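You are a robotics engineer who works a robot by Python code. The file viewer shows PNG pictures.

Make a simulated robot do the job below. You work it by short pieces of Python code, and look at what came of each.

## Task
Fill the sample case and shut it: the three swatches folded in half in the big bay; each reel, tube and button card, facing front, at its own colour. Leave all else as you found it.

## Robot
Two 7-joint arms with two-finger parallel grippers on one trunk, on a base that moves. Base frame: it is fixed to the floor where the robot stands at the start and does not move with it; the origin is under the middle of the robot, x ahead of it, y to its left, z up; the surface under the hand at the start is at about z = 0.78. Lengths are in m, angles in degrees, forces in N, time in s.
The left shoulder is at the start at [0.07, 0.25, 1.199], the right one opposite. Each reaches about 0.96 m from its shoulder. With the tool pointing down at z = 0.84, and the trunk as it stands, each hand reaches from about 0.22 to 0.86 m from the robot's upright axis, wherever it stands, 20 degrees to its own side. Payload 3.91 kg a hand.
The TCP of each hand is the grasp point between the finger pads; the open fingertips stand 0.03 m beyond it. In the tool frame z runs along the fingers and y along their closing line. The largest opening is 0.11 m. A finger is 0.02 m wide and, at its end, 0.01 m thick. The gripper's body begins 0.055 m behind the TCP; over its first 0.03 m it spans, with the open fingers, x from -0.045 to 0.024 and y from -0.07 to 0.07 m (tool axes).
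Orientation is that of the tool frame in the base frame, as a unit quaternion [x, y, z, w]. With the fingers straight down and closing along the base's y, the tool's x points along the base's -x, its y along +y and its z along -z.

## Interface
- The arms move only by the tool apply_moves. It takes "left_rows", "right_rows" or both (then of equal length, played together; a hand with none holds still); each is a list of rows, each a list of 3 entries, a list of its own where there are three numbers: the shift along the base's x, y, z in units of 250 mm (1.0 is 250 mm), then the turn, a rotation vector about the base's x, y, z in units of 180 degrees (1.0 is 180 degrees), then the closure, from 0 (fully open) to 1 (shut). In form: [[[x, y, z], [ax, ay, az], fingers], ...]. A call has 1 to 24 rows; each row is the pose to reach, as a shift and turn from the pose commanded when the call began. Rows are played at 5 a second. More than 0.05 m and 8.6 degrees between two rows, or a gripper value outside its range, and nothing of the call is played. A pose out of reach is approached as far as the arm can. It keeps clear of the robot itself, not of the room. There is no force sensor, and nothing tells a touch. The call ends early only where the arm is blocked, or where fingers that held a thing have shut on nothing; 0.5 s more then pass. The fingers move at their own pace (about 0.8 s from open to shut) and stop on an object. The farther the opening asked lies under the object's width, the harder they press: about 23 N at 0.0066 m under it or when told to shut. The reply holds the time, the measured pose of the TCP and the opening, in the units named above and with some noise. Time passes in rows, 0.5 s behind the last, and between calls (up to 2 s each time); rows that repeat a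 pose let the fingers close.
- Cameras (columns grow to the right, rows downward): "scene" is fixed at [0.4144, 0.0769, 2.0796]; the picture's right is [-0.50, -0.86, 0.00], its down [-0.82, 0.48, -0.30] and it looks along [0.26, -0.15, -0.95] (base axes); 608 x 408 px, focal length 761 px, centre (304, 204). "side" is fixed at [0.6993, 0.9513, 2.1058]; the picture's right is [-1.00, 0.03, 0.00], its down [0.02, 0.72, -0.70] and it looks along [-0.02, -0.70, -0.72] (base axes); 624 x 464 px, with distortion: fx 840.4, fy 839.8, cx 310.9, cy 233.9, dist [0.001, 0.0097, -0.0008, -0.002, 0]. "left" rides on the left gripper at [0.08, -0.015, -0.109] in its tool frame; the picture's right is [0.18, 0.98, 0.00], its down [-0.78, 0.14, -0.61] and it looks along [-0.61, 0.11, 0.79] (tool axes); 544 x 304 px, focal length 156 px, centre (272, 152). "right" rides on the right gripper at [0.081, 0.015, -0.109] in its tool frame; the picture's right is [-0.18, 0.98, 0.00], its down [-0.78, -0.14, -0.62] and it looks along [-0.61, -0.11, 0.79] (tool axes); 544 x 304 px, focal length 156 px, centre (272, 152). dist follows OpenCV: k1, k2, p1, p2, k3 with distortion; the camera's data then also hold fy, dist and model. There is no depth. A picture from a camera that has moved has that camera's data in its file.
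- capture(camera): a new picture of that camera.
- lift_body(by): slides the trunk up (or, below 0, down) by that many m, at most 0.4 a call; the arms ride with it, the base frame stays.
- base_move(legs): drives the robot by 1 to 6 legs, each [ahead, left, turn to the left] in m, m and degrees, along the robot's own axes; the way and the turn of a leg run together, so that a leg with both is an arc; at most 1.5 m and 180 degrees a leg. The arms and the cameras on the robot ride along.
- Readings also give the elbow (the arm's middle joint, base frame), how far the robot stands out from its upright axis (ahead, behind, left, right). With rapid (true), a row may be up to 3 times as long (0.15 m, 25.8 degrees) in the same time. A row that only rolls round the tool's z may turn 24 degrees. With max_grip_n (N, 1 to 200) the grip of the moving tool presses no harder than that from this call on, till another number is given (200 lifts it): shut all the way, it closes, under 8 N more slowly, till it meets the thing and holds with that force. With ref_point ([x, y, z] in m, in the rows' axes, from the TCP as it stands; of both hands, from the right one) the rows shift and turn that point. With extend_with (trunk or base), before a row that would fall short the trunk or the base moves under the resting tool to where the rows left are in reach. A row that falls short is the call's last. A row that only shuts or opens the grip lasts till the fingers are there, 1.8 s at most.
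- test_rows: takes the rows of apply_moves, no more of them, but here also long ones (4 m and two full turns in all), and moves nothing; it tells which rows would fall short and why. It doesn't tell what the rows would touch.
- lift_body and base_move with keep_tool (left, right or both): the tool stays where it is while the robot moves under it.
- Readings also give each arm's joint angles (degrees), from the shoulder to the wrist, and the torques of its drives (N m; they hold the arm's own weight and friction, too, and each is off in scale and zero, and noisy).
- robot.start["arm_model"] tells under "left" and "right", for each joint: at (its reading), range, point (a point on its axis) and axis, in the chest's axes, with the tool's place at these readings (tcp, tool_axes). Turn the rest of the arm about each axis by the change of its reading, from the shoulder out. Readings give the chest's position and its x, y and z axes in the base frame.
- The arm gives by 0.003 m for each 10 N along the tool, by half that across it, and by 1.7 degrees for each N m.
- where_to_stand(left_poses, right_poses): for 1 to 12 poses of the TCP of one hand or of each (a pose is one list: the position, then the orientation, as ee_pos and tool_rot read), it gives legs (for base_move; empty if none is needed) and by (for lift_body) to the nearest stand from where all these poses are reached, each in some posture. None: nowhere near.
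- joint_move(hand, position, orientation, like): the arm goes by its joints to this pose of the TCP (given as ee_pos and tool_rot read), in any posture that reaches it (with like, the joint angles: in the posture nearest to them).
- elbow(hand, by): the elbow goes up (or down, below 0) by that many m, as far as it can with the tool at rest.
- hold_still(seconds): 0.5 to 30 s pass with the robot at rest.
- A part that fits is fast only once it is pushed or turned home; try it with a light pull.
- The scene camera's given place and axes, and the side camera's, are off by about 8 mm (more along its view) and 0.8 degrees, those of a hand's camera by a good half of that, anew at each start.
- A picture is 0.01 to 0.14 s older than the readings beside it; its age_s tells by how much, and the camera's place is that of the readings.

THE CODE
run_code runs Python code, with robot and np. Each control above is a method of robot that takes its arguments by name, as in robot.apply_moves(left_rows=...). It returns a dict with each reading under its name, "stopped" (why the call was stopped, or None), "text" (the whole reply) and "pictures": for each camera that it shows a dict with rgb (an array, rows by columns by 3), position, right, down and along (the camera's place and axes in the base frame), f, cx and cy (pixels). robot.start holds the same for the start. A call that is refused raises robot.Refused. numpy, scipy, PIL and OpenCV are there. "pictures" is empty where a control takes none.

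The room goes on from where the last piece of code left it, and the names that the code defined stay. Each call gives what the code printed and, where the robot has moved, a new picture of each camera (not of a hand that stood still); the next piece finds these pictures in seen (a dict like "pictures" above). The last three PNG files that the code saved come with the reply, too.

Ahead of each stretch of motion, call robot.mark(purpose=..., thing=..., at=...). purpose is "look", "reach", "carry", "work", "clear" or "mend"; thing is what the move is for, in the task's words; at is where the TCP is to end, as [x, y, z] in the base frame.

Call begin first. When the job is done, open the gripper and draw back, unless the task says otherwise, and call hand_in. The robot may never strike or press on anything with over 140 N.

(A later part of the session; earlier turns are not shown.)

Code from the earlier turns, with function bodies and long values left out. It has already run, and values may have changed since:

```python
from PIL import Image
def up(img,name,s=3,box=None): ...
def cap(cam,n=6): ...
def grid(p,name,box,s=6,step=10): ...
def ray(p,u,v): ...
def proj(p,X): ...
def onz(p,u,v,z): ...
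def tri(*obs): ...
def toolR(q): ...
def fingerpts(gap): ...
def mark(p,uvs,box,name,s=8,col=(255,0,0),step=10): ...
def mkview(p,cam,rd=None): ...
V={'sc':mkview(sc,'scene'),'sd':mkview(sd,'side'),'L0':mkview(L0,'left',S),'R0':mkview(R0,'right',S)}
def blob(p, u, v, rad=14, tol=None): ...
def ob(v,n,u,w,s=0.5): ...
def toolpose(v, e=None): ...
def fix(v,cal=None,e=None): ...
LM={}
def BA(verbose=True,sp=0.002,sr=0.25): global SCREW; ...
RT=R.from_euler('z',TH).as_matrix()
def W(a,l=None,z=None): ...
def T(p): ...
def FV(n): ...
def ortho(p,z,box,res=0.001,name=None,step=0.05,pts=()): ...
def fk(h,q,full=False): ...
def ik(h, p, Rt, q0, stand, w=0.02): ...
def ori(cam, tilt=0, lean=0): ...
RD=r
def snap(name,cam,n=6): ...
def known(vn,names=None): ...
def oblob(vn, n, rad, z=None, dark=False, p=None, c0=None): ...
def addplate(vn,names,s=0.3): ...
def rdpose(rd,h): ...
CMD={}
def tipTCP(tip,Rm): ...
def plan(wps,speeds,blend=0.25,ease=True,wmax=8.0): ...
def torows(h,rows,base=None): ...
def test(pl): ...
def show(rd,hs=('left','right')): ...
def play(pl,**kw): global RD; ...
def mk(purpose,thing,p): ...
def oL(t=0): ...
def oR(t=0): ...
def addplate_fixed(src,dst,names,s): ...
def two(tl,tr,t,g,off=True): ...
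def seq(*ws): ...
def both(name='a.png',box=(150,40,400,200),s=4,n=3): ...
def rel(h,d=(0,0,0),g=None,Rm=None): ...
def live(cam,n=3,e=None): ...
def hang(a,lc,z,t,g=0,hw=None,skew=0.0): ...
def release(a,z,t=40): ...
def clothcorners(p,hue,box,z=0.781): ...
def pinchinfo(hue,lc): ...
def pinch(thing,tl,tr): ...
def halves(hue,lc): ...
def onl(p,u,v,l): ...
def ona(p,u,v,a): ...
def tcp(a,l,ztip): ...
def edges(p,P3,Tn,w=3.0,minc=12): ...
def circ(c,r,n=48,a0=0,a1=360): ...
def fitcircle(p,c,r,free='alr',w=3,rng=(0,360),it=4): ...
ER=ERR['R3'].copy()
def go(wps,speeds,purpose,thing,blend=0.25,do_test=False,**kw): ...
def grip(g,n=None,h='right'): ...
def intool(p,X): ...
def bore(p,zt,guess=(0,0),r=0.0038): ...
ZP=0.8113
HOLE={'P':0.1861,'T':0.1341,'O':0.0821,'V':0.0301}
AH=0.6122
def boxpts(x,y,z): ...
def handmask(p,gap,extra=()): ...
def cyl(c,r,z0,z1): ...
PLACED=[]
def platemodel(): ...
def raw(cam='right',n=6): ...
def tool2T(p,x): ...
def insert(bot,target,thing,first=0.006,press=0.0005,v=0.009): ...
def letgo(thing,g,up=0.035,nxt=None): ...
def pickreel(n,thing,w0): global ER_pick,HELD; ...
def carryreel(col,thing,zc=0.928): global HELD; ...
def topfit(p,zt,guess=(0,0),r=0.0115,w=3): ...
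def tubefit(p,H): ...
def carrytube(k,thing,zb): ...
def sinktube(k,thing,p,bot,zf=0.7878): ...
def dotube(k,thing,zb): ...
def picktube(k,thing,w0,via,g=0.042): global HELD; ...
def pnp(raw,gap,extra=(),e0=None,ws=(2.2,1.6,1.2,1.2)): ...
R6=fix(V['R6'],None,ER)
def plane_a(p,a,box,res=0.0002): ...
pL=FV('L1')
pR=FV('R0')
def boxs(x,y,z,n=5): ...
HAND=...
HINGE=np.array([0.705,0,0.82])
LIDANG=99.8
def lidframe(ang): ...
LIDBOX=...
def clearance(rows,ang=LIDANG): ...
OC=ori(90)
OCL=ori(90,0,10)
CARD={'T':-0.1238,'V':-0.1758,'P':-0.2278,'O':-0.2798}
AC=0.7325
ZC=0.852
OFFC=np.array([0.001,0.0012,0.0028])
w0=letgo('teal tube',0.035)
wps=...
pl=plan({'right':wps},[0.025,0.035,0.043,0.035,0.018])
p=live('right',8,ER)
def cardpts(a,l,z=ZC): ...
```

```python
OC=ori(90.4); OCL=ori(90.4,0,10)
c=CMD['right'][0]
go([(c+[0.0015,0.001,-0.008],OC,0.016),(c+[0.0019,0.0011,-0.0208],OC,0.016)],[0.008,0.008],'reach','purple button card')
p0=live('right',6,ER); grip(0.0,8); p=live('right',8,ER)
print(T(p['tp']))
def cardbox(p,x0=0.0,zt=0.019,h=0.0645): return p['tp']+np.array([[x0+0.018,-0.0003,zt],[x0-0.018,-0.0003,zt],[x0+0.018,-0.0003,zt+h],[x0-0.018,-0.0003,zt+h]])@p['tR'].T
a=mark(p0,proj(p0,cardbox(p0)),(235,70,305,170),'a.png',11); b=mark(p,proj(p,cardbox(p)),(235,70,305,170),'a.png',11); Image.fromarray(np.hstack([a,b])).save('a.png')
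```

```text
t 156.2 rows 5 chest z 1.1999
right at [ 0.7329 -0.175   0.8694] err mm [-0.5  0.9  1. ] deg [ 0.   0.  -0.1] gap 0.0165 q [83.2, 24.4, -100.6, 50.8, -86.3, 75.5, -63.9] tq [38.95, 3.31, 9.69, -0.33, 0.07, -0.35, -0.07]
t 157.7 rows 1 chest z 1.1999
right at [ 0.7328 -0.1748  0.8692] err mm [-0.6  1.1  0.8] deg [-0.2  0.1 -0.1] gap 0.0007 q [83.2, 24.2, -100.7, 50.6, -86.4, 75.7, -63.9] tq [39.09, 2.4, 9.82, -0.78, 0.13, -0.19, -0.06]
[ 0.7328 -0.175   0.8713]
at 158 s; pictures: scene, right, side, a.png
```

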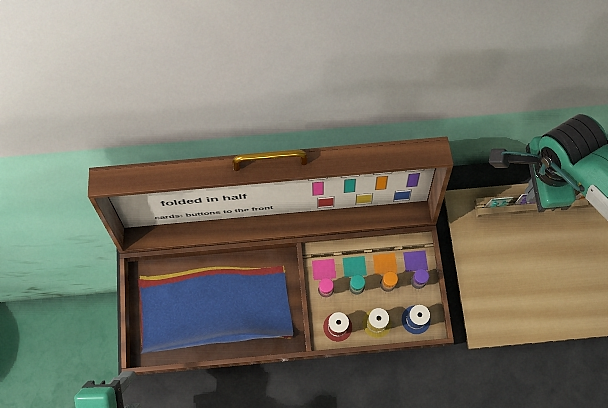

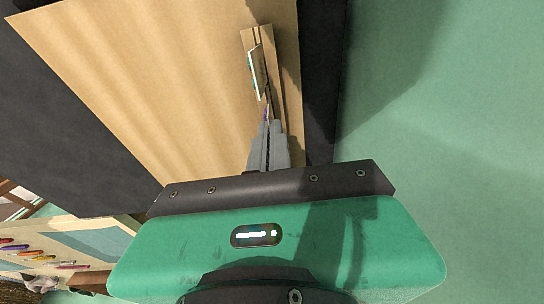

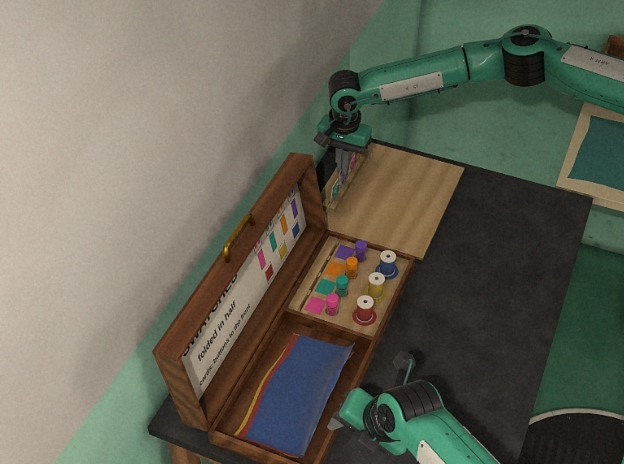

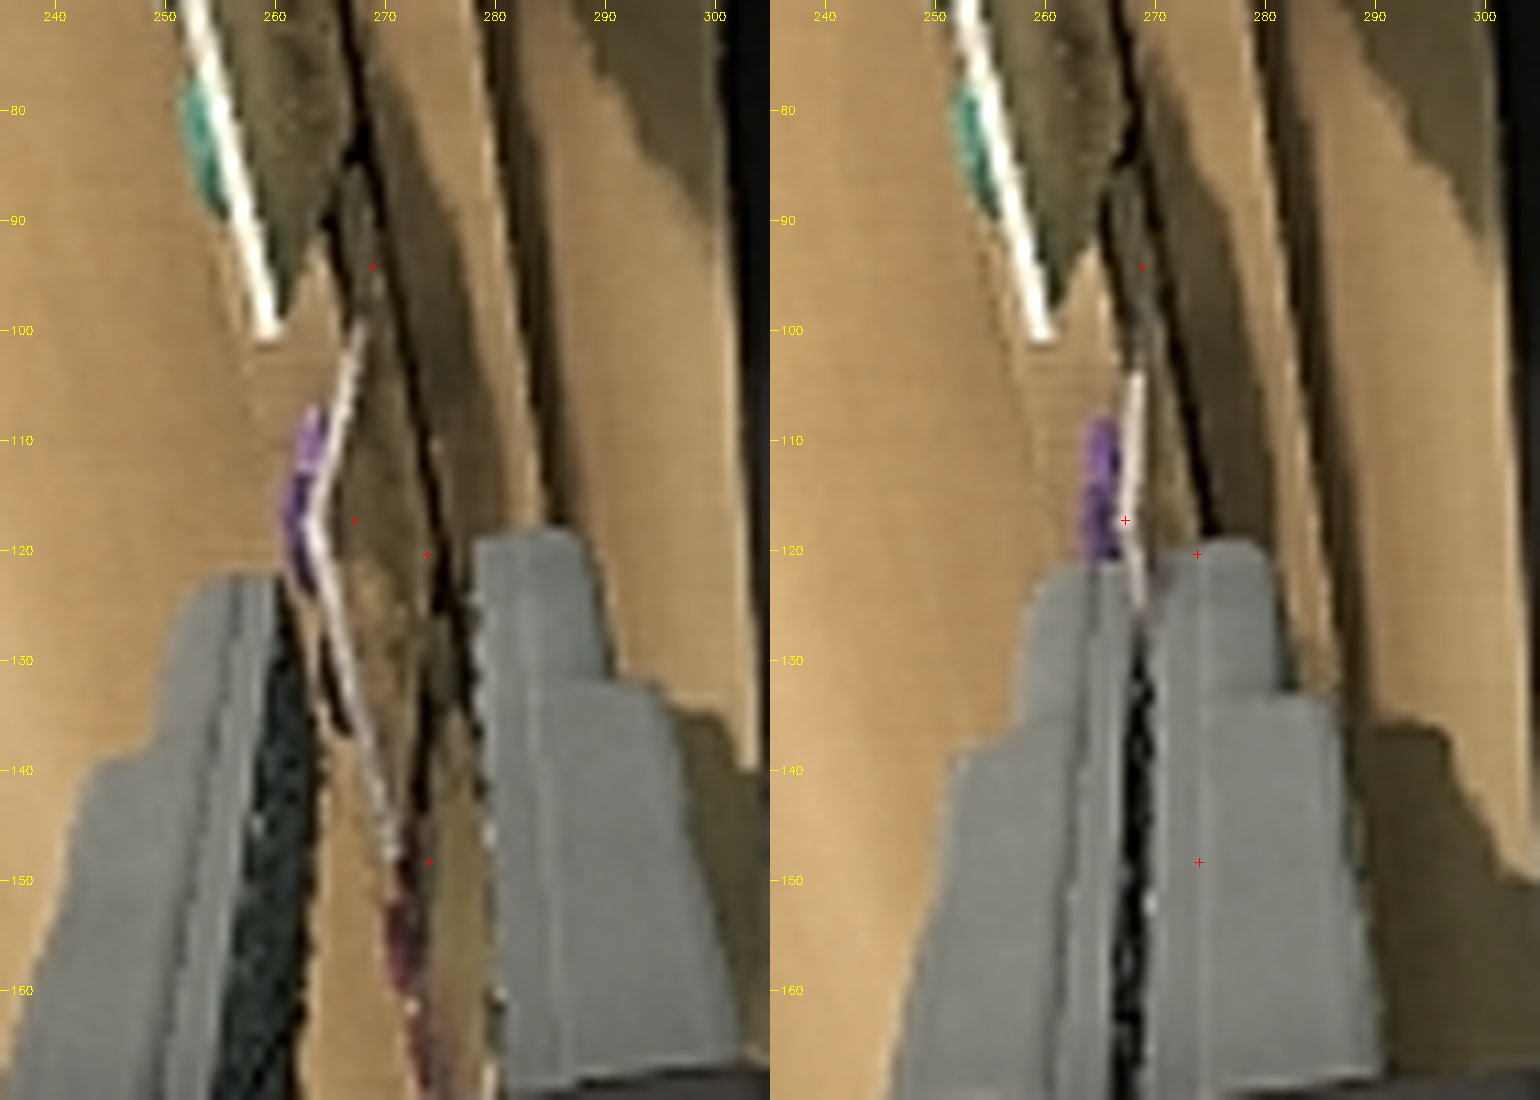

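```python
AS=0.672
OFFS=np.array([0.0008,0.0010,0.0035])
def carrycard(k,thing,Rm,x0=0.0):
    c=CMD['right'][0]; dl=(Rm@[0,0,-0.03]-OC@[0,0,-0.03])  # TCP shift from the lean
    tgt=np.array([AS,HOLE[k],0.903])-OFFS+dl-[0,x0,0]; zc=0.917
    wps=[(c+[0,0,0.03],Rm,0),(np.array([0.705,c[1]+0.003,zc]),Rm,0),(np.array([0.66,max(c[1]+0.045,-0.135),zc]),Rm,0),(np.array([0.652,0.005,zc]),Rm,0)]
    if k!='V': wps.append((np.array([0.655,tgt[1]-0.02,zc]),Rm,0))
    wps+=[(tgt+[-0.003,0,0.008],Rm,0),(tgt,Rm,0)]
    pl=plan({'right':wps},[0.014,0.028,0.035,0.04]+([0.04] if k!='V' else [])+[0.02,0.01]); cl=clearance(pl['right']); print(cl)
    assert min(v[0] for v in cl.values())>0.006
    mk('carry',thing,tgt); play(pl)
    p=pnp(raw(n=8),0.002,[boxpts((-0.024,0.024),(-0.006,0.002),(0.018,0.086))],ws=(3,2,1.5,1.2))
    return p
p=carrycard('V','purple button card',OC)
def slotpts(k): return W([[AS+da,HOLE[k]+dl,ZP] for da in(-0.002,0.002) for dl in(-0.0192,0.0192)])
mark(p,list(p['pts']),(150,0,390,190),'b.png',6)
mark(p,list(proj(p,cardbox(p)))+list(proj(p,slotpts('V'))),(240,70,300,140),'a.png',18)
s_=live('side',8); mark(s_,proj(s_,cardbox(p)),(300,190,390,280),'c.png',12);
```

```text
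{'housing': (0.0066, 10), 'backbox': (0.0339, 12), 'camera': (0.0342, 12), 'wrist': (0.0265, 12), 'joint6': (0.0417, 12)}
t 160.5 rows 13 chest z 1.1992
right at [0.6703 0.0305 0.8999] err mm [-0.9  1.4  0.4] deg [-0.2  0.1 -0.1] gap 0.0007 q [86.4, 12.6, -101.2, 63.5, -87.8, 77.7, -39.4] tq [38.21, 3.23, 10.82, -0.33, 0.03, -0.4, 0.06]
pnp: n 108 median 0.14 px err mm [4.6 0.4 3.2] deg [-0.08  0.01 -0.19]
at 161 s; pictures: scene, right, side, b.png, a.png, c.png
```

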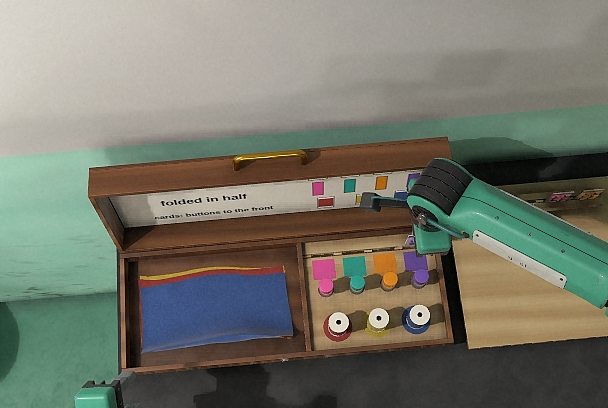

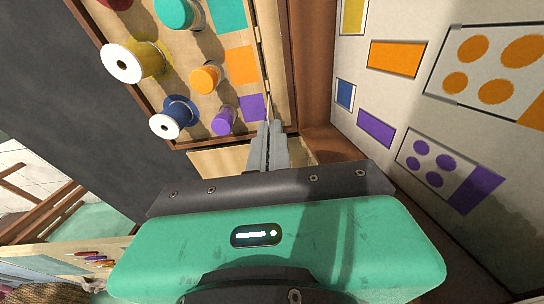

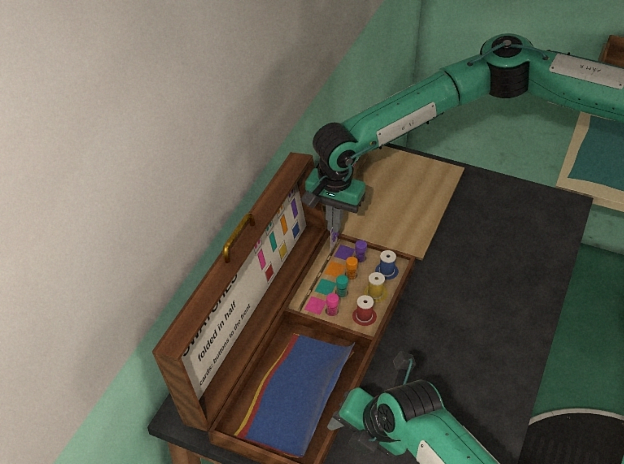

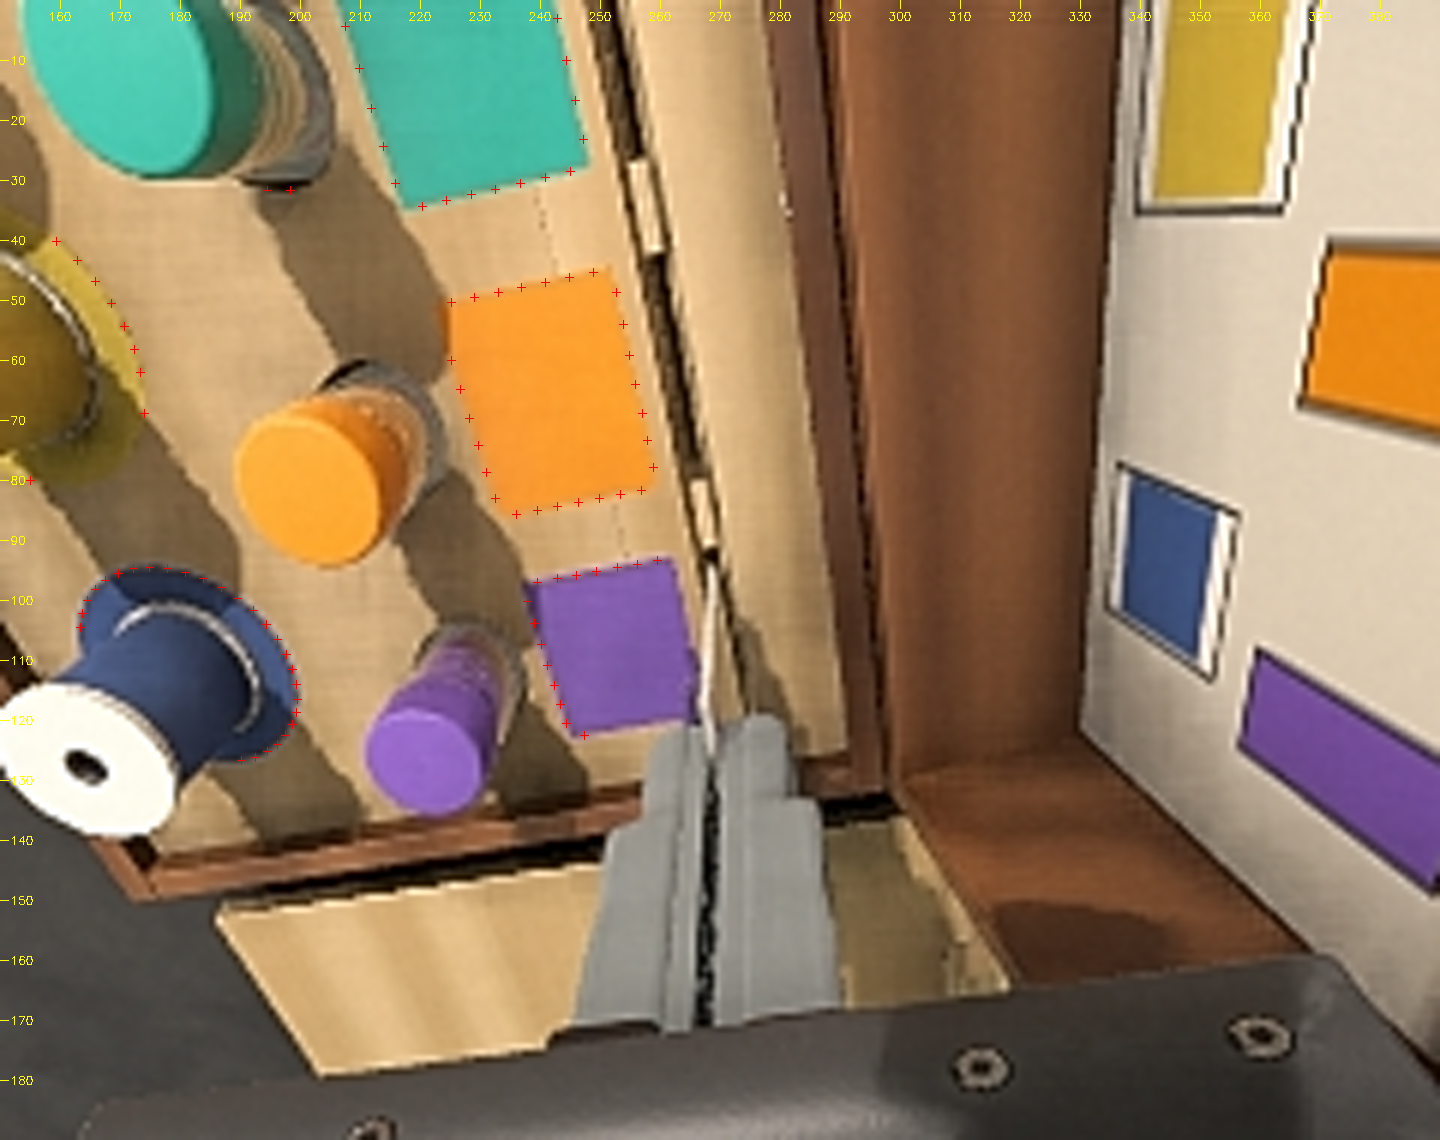

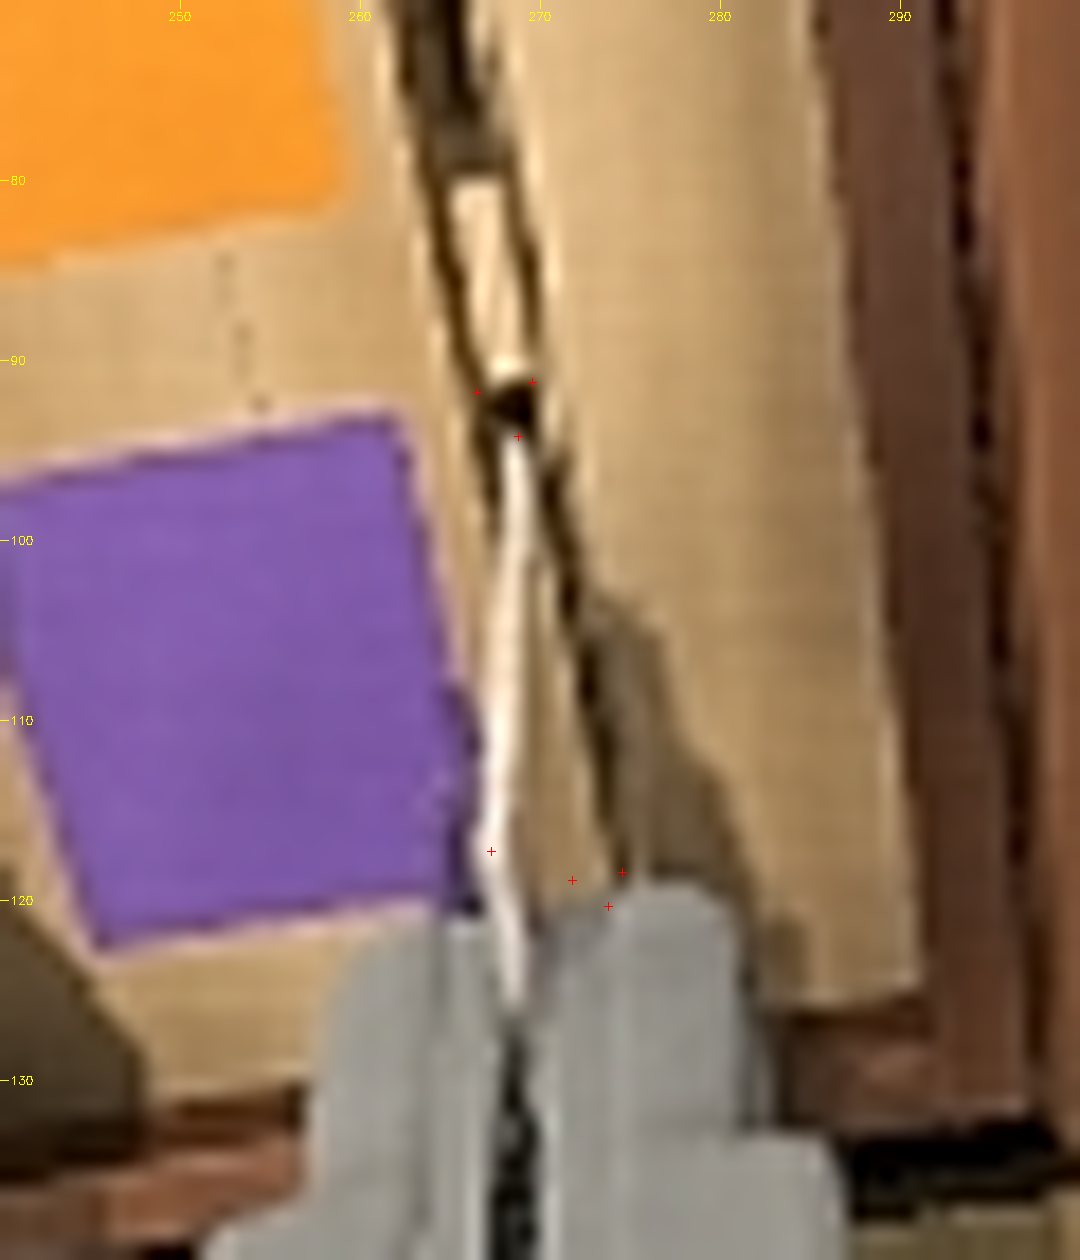

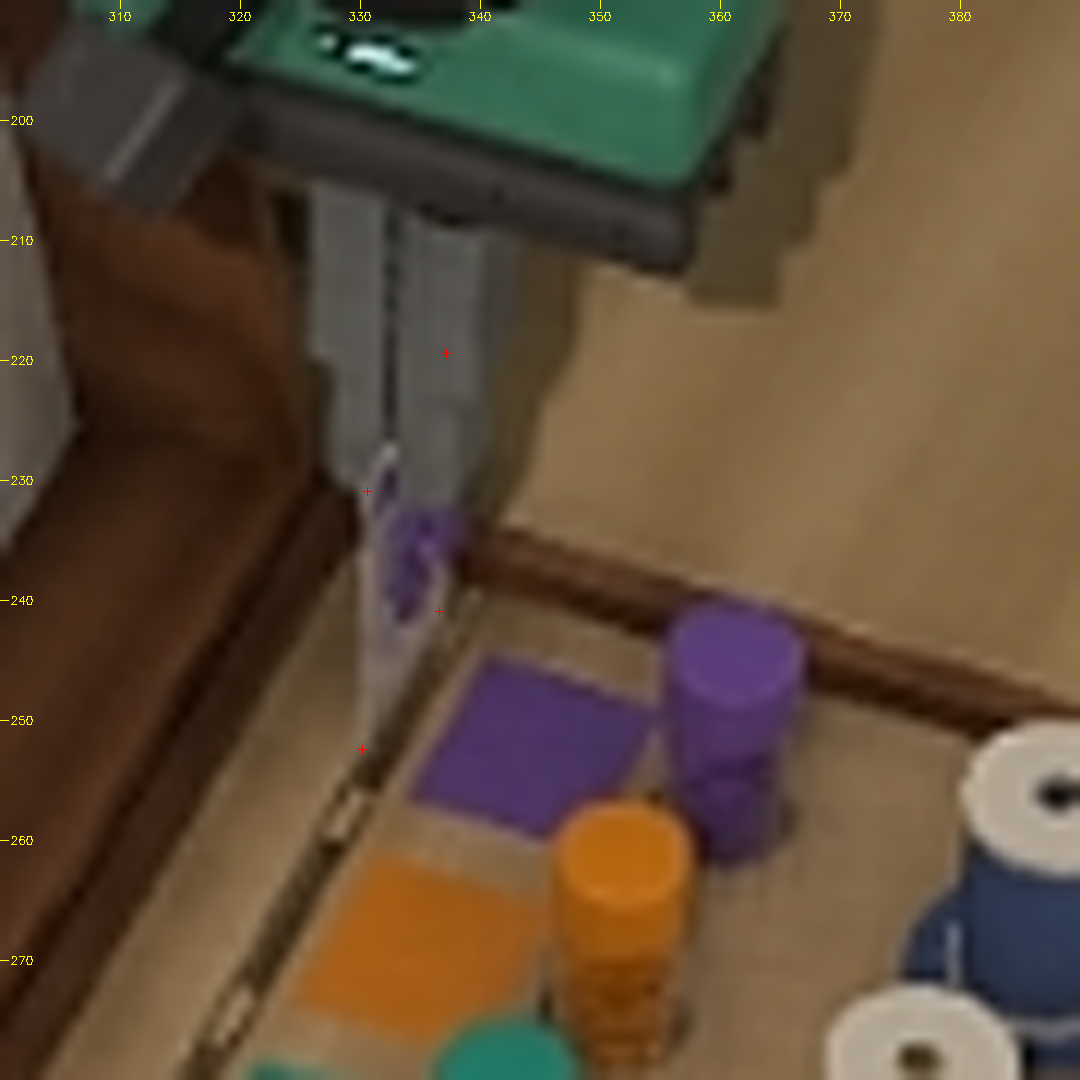

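```python
def cardoff(p,k,B=None):
    B=T(cardbox(p)) if B is None else B; bot=(B[2]+B[3])/2; yaw=np.degrees(np.arctan2(B[2][0]-B[3][0],B[2][1]-B[3][1]))
    d=np.array([AS,HOLE[k]])-bot[:2]; print('card foot',B[2],B[3],'to slot mm',np.round(d*1000,1),'yaw %.2f'%yaw,'top',(B[0]+B[1])/2); return bot,d
bot,d=cardoff(p,'V')
for uv in[(268.2,91.2),(266.3,79.8),(258.9,42),(256.3,26.5)]: print(T(onz(p,*uv,ZP)))
```

```text
card foot [0.673  0.0484 0.8197] [0.6732 0.0124 0.8198] to slot mm [-1.1 -0.3] yaw -0.18 top [0.6733 0.0305 0.8842]
[0.6723 0.0496 0.8113]
[0.6726 0.0633 0.8113]
[0.6722 0.1018 0.8113]
[0.6725 0.1149 0.8113]
at 161 s; pictures: none, as the robot has not moved
```

```python
AS=0.6723
def sinkcard(k,thing,p,bot,B=None,zf=0.792):
    insert(bot,(AS,HOLE[k]+0.0003,zf),thing,first=0.003,press=0.0,v=0.007)
    p=pnp(raw(n=8),0.002,[boxpts((-0.024,0.024),(-0.006,0.002),(0.018,0.066))],e0=p['e'])
    Bw=cardbox(p) if B is None else p['tp']+B@p['tR'].T; cardoff(p,k,T(Bw))
    mark(p,list(proj(p,Bw))+list(proj(p,slotpts(k))),(240,70,300,140),'b.png',12); return p
p=sinkcard('V','purple button card',p,bot)
s_=live('side',8); mark(s_,proj(s_,cardbox(p)),(300,200,390,290),'c.png',10);
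```

```text
t 162.0 rows 6 chest z 1.1992
right at [0.67   0.0304 0.8723] err mm [-0.4  1.3  0.5] deg [-0.1  0.2 -0.1] gap 0.0007 q [84.2, 11.9, -101.9, 62.0, -88.9, 75.8, -40.0] tq [37.72, 1.65, 10.7, 0.53, 0.1, -0.37, -0.02]
pnp: n 108 median 0.16 px err mm [4.5 0.3 3.5] deg [-0.15 -0.03 -0.23]
card foot [0.6729 0.0483 0.7926] [0.673  0.0123 0.7927] to slot mm [-0.6 -0.2] yaw -0.16 top [0.673  0.0304 0.8571]
at 162 s; pictures: scene, right, side, b.png, c.png
```

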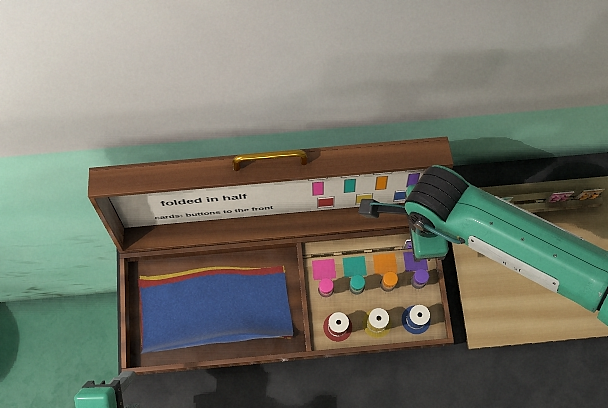

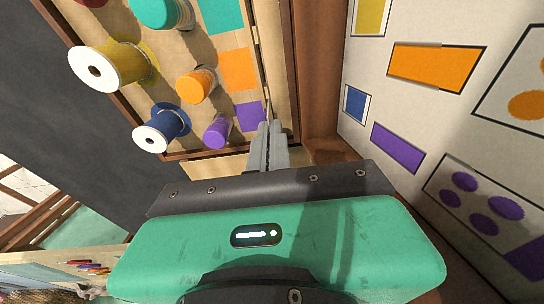

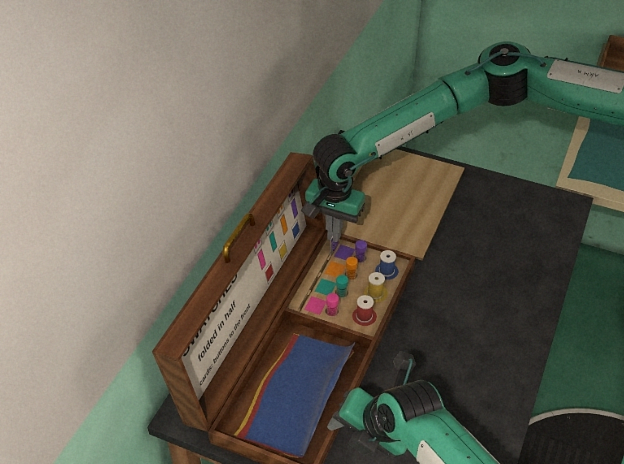

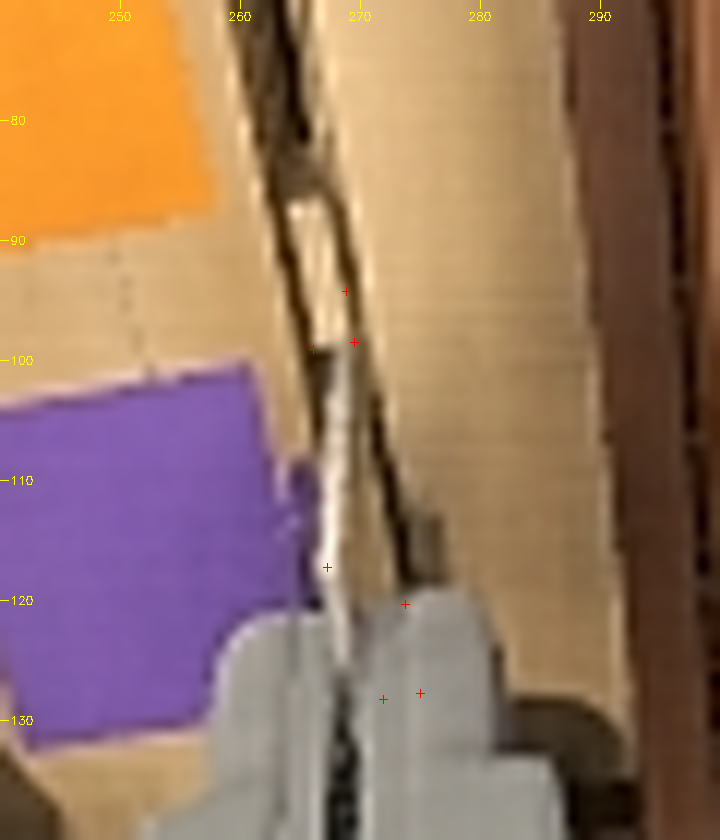

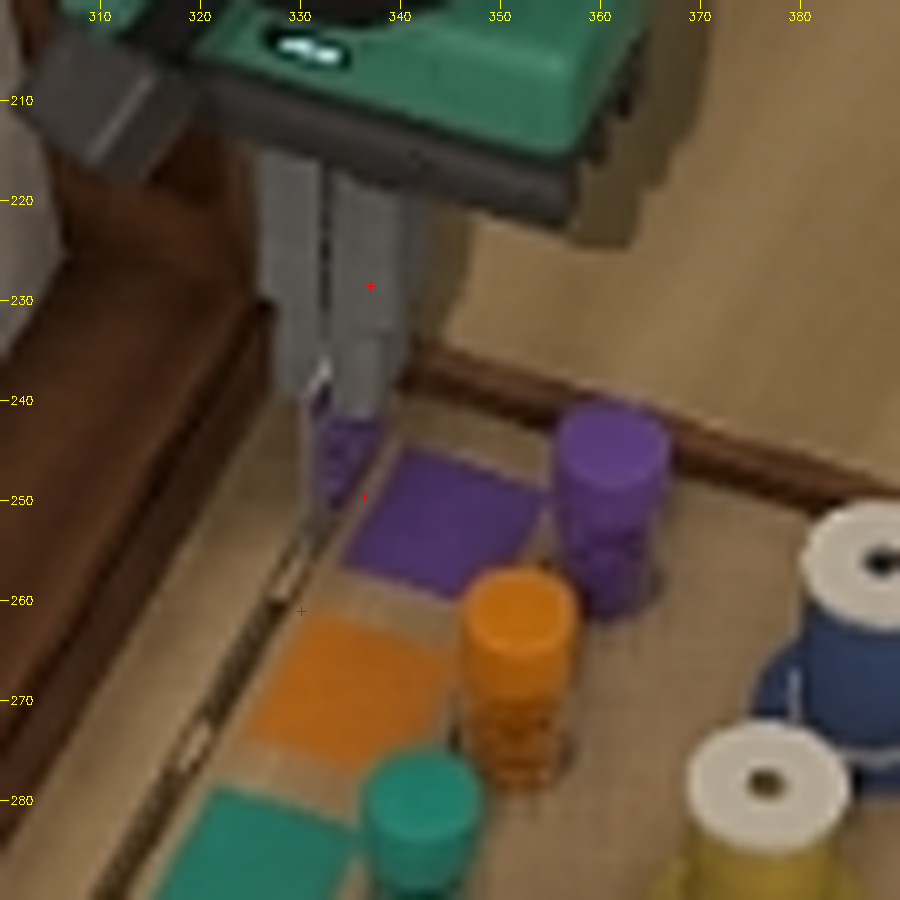

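```python
GC=0.019
def tocard(k,thing,prev,Rm):
    w0=letgo(prev,0.016,up=0.028); c=CMD['right'][0]; R0_=CMD['right'][1]
    dl=(Rm@[0,0,-0.03]-OC@[0,0,-0.03]); tgt=np.array([0.7332,CARD[k]-0.0001,0.8684])+dl; zc=0.905
    wps=[w0,(np.array([0.655,c[1]-0.01,zc]),R0_,GC),(np.array([0.652,-0.03,zc]),R0_ if c[1]<0.09 else Rm,GC),(np.array([0.665,max(tgt[1]+0.06,-0.14) if k!='T' else -0.105,zc]),Rm,GC),(tgt+[-0.004,0,0.033],Rm,GC),(tgt+[0,0,0.016],Rm,GC),(tgt,Rm,GC)]
    pl=plan({'right':wps},[0.016,0.022,0.04,0.04,0.035,0.016,0.01]); cl=clearance(pl['right']); print(cl); assert min(v[0] for v in cl.values())>0.005
    test(pl); mk('reach',thing,tgt); play(pl)
    p0=live('right',8,ER); print('tcp',T(p0['tp']),'tip',tool2T(p0,[0,-0.0003,0.03]))
    mark(p0,proj(p0,W(np.vstack([cardpts(0.7332,CARD[k]+0.0008),cardpts(0.7332,CARD[k]+0.0008,0.8075)]))),(235,70,305,170),'a.png',11)
    Image.fromarray(np.vstack([ortho(p0,0.8075,(0.71,0.755,CARD[k]-0.05,CARD[k]+0.09),0.0001,step=0.01),ortho(p0,ZC,(0.71,0.755,CARD[k]-0.05,CARD[k]+0.09),0.0001,step=0.01)])).save('b.png')
    return p0
p0=tocard('O','orange button card','purple button card',OC)
PLACED.append(boxpts((AS-0.008,AS+0.004),(HOLE['V']-0.02,HOLE['V']+0.02),(ZP,0.858)))
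```

```text
t 162.6 rows 1 chest z 1.1992
right at [0.67   0.0304 0.8721] err mm [-0.4  1.3  0.3] deg [-0.2  0.1  0. ] gap 0.0158 q [84.2, 11.9, -102.0, 61.9, -88.9, 75.9, -40.0] tq [37.86, 1.22, 10.81, -0.39, 0.1, -0.22, 0.03]
{'housing': (0.0056, 2), 'backbox': (0.0306, 0), 'camera': (0.0343, 0), 'wrist': (0.0276, 0), 'joint6': (0.0233, 0)}
16 rows; every row is in reach
t 166.1 rows 16 chest z 1.2015
right at [ 0.733  -0.2793  0.8691] err mm [-0.2  0.6  0.7] deg [-0.2 -0.   0. ] gap 0.0188 q [82.6, 31.0, -100.0, 47.2, -85.4, 75.4, -74.3] tq [38.23, 3.21, 9.32, -1.13, 0.08, -0.31, 0.02]
tcp [ 0.733  -0.2796  0.8713] tip [ 0.7327 -0.2797  0.8413]
at 166 s; pictures: scene, right, side, a.png, b.png
```

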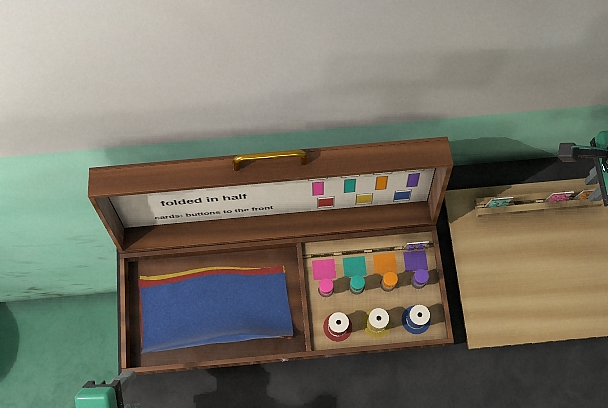

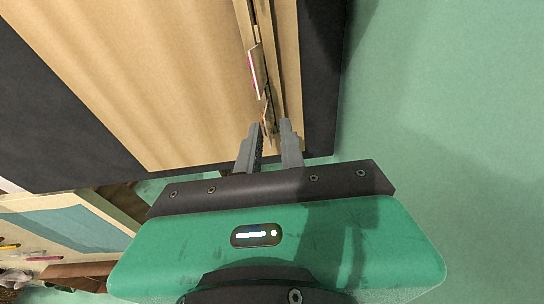

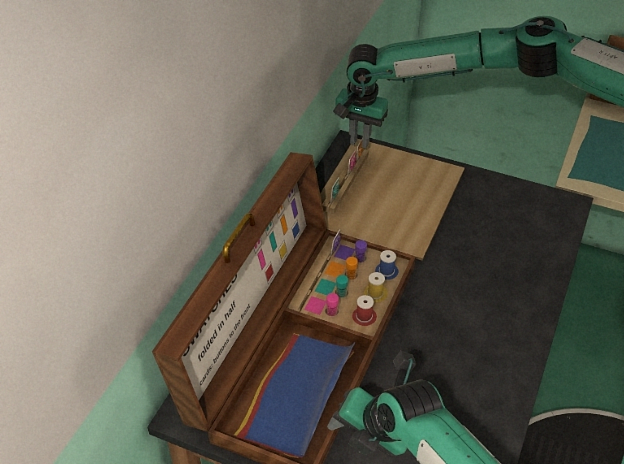

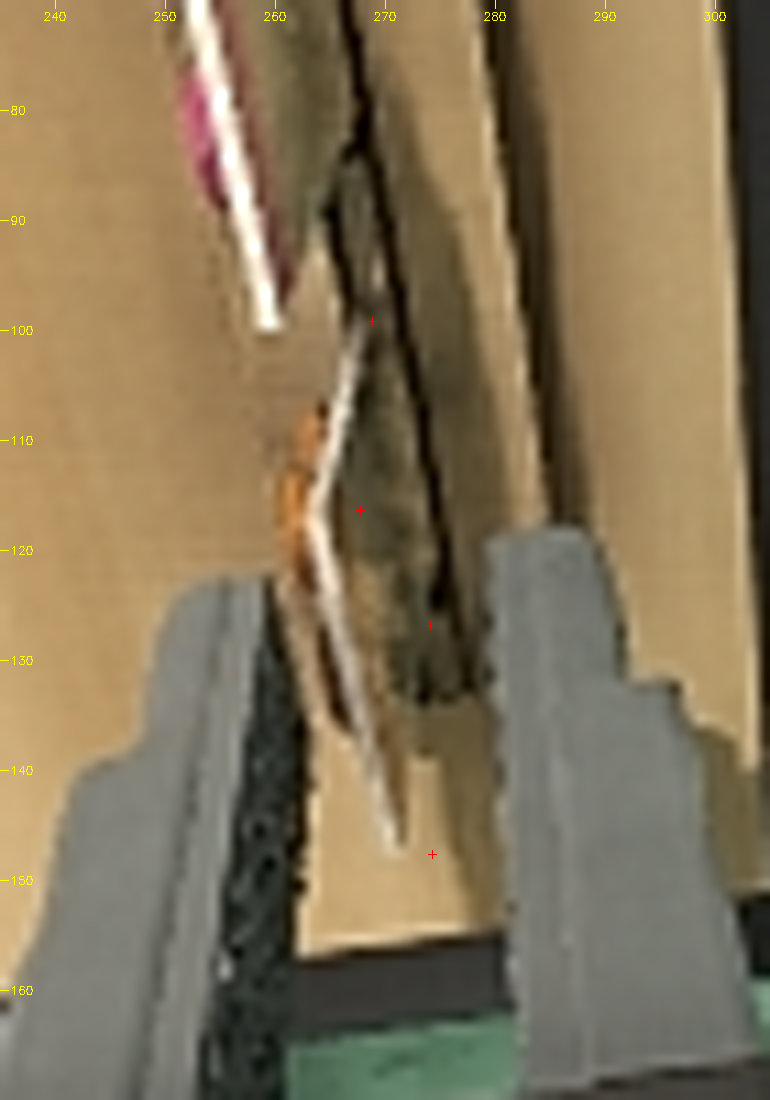

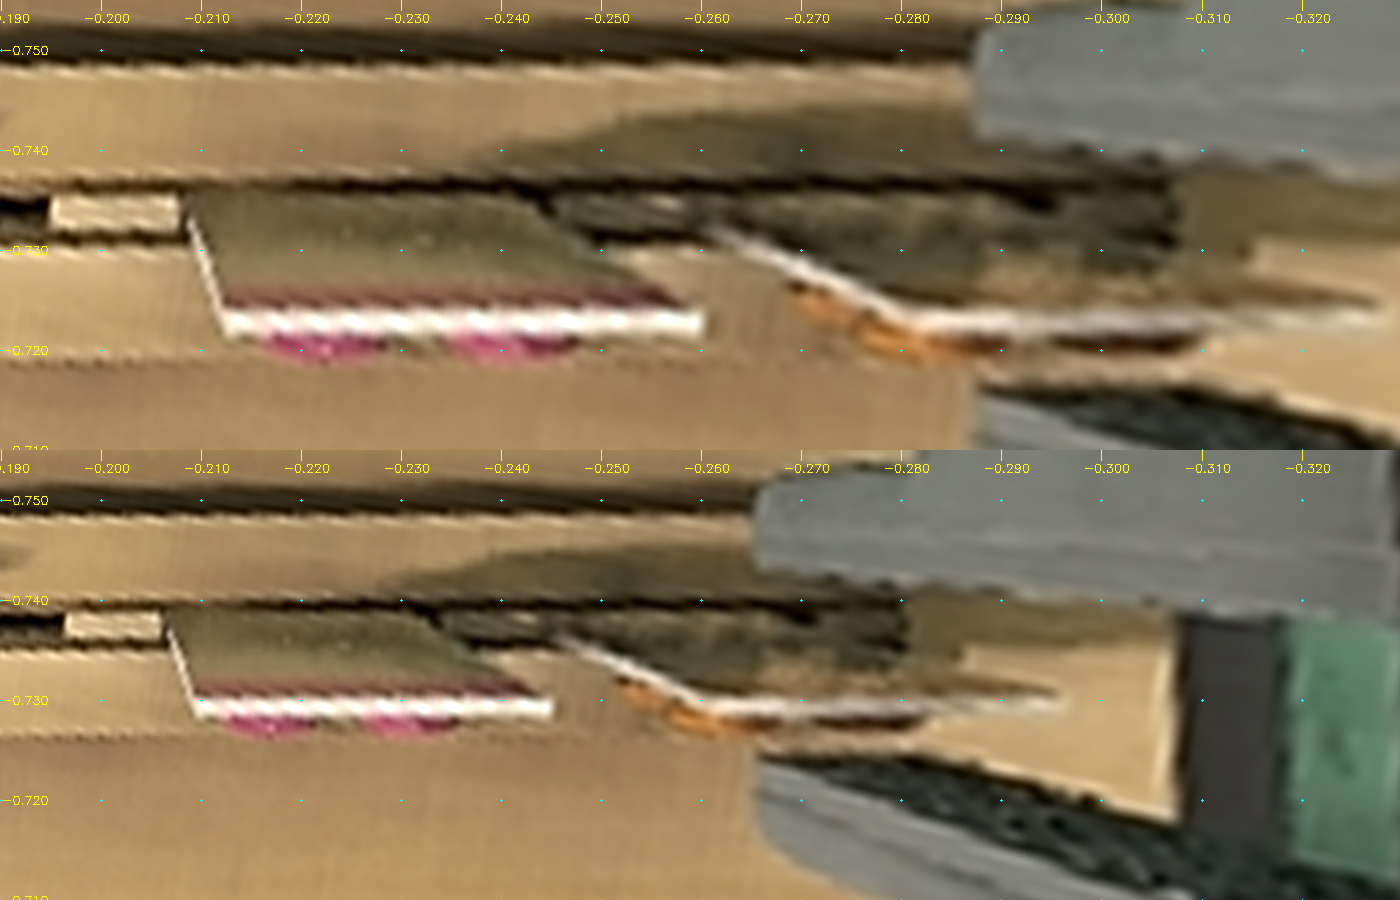

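```python
OFFS=np.array([0.0019,0.0011,0.0037])
grip(0.0,8)
p=carrycard('O','orange button card',OC,0.0005)
def lookcard(p,k,Bt):
    Bw=p['tp']+Bt@p['tR'].T
    mark(p,list(proj(p,Bw))+list(proj(p,slotpts(k))),(245,75,295,135),'a.png',18)
    s_=live('side',8); u,v=proj(s_,Bw[2]).astype(int); mark(s_,proj(s_,Bw),(u-25,v-40,u+35,v+20),'c.png',12)
    return cardoff(p,k,T(Bw))
def cardtool(x0=0.0,zt=0.019,h=0.0645): return np.array([[x0+0.018,-0.0003,zt],[x0-0.018,-0.0003,zt],[x0+0.018,-0.0003,zt+h],[x0-0.018,-0.0003,zt+h]])
Bt=cardtool(0.0005); bot,d=lookcard(p,'O',Bt)
```

```text
t 167.3 rows 1 chest z 1.2015
right at [ 0.7331 -0.2789  0.8694] err mm [-0.1  1.   1. ] deg [0.1 0.2 0. ] gap 0.0007 q [82.5, 30.9, -99.8, 46.9, -85.1, 75.6, -74.6] tq [37.08, 4.16, 9.07, -0.52, 0.26, -0.41, -0.06]
{'housing': (0.0098, 16), 'backbox': (0.0431, 16), 'camera': (0.035, 16), 'wrist': (0.0273, 16), 'joint6': (0.0418, 16)}
t 171.7 rows 17 chest z 1.2021
right at [0.67   0.0813 0.9002] err mm [-0.4  0.8  0.9] deg [0.1 0.2 0. ] gap 0.0007 q [85.8, 6.2, -101.2, 58.3, -87.2, 77.7, -38.4] tq [38.39, 1.41, 10.43, -0.29, 0.18, -0.14, -0.07]
pnp: n 137 median 0.12 px err mm [4.7 0.2 3.3] deg [-0.13 -0.04 -0.15]
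card foot [0.673  0.1001 0.8203] [0.6731 0.0641 0.8202] to slot mm [-0.7 -0. ] yaw -0.25 top [0.6731 0.0819 0.8848]
at 172 s; pictures: scene, right, side, a.png, c.png
```

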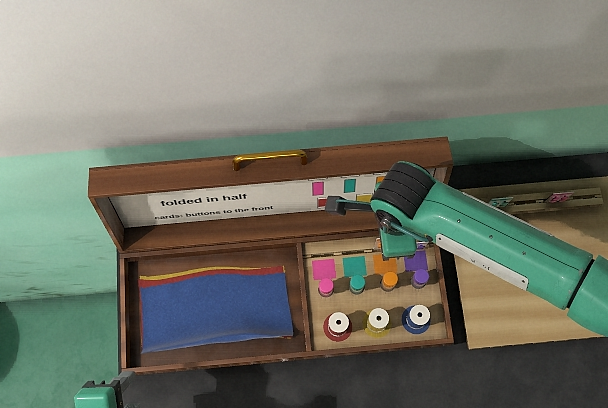

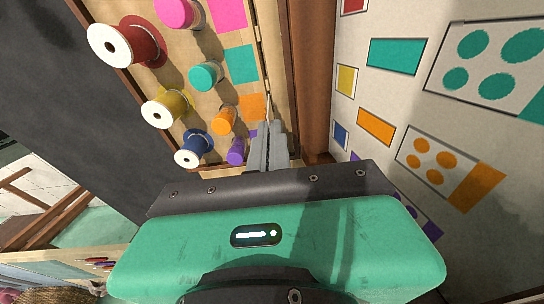

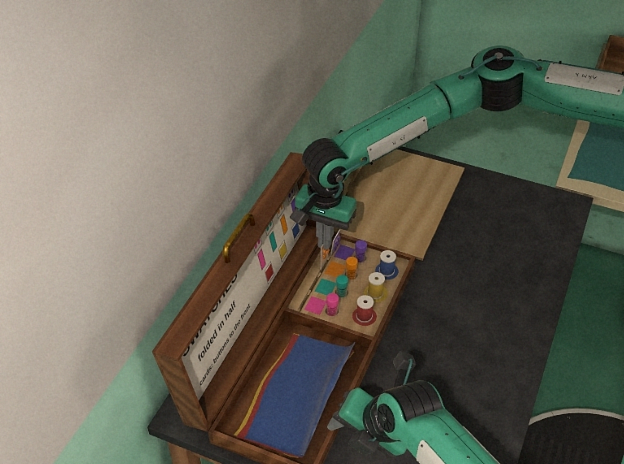

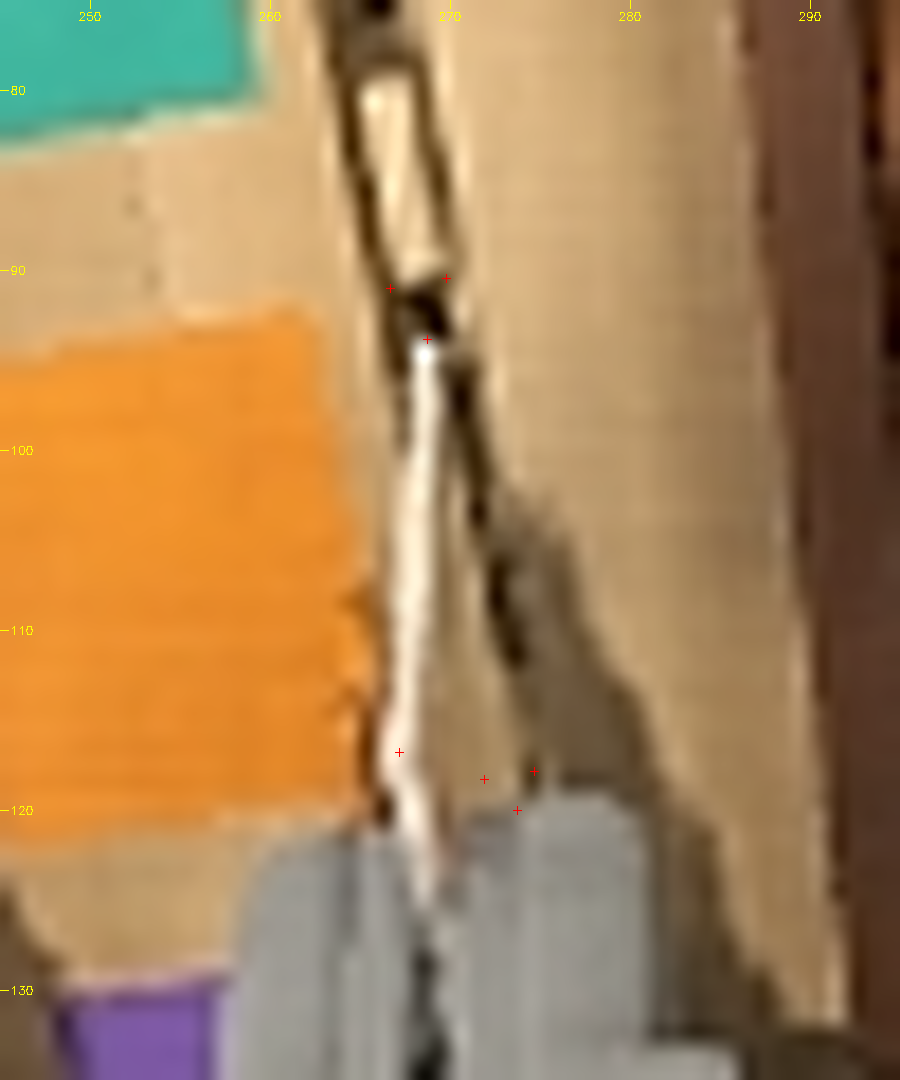

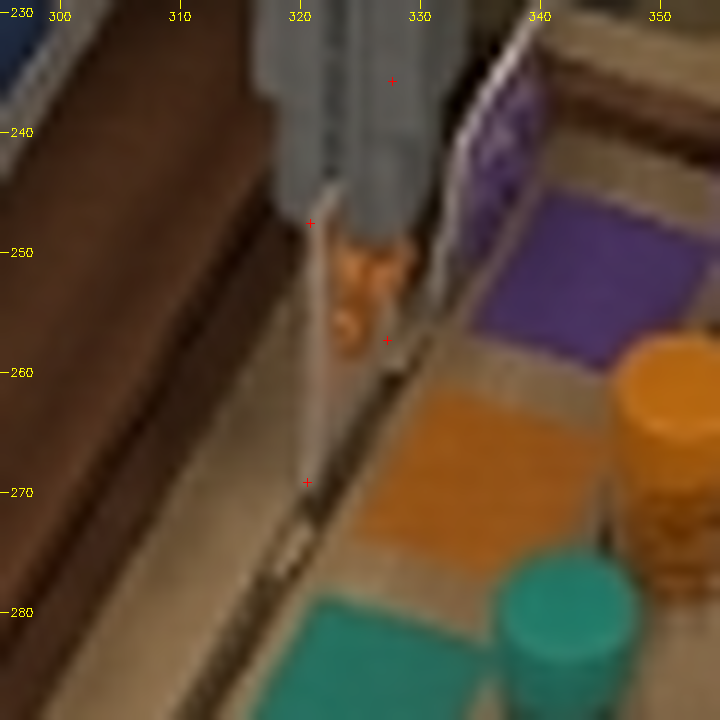

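```python
p=sinkcard('O','orange button card',p,bot,Bt,zf=0.7915)
ok=abs((rdpose(RD,'right')[0]-CMD['right'][0])[2])<0.0025
import shutil; shutil.copy('b.png','c.png')
if ok:
    p0=tocard('T','teal button card','orange button card',OCL)
    PLACED.append(boxpts((AS-0.008,AS+0.004),(HOLE['O']-0.02,HOLE['O']+0.02),(ZP,0.858)))
```

```text
t 173.3 rows 7 chest z 1.2022
right at [0.6691 0.0815 0.8734] err mm [-0.5  0.7  2.9] deg [ 0.2  0.1 -0.1] gap 0.0007 q [83.7, 5.5, -101.9, 56.6, -88.3, 75.8, -38.9] tq [33.68, 1.1, 7.86, -0.74, -0.06, -0.59, -0.06]
pnp: n 128 median 0.12 px err mm [4.8 0.3 3.4] deg [-0.19 -0.04 -0.18]
card foot [0.6724 0.1002 0.7933] [0.6725 0.0642 0.7932] to slot mm [-0.1 -0.1] yaw -0.19 top [0.6725 0.082  0.8578]
at 173 s; pictures: scene, right, side, b.png, c.png
```

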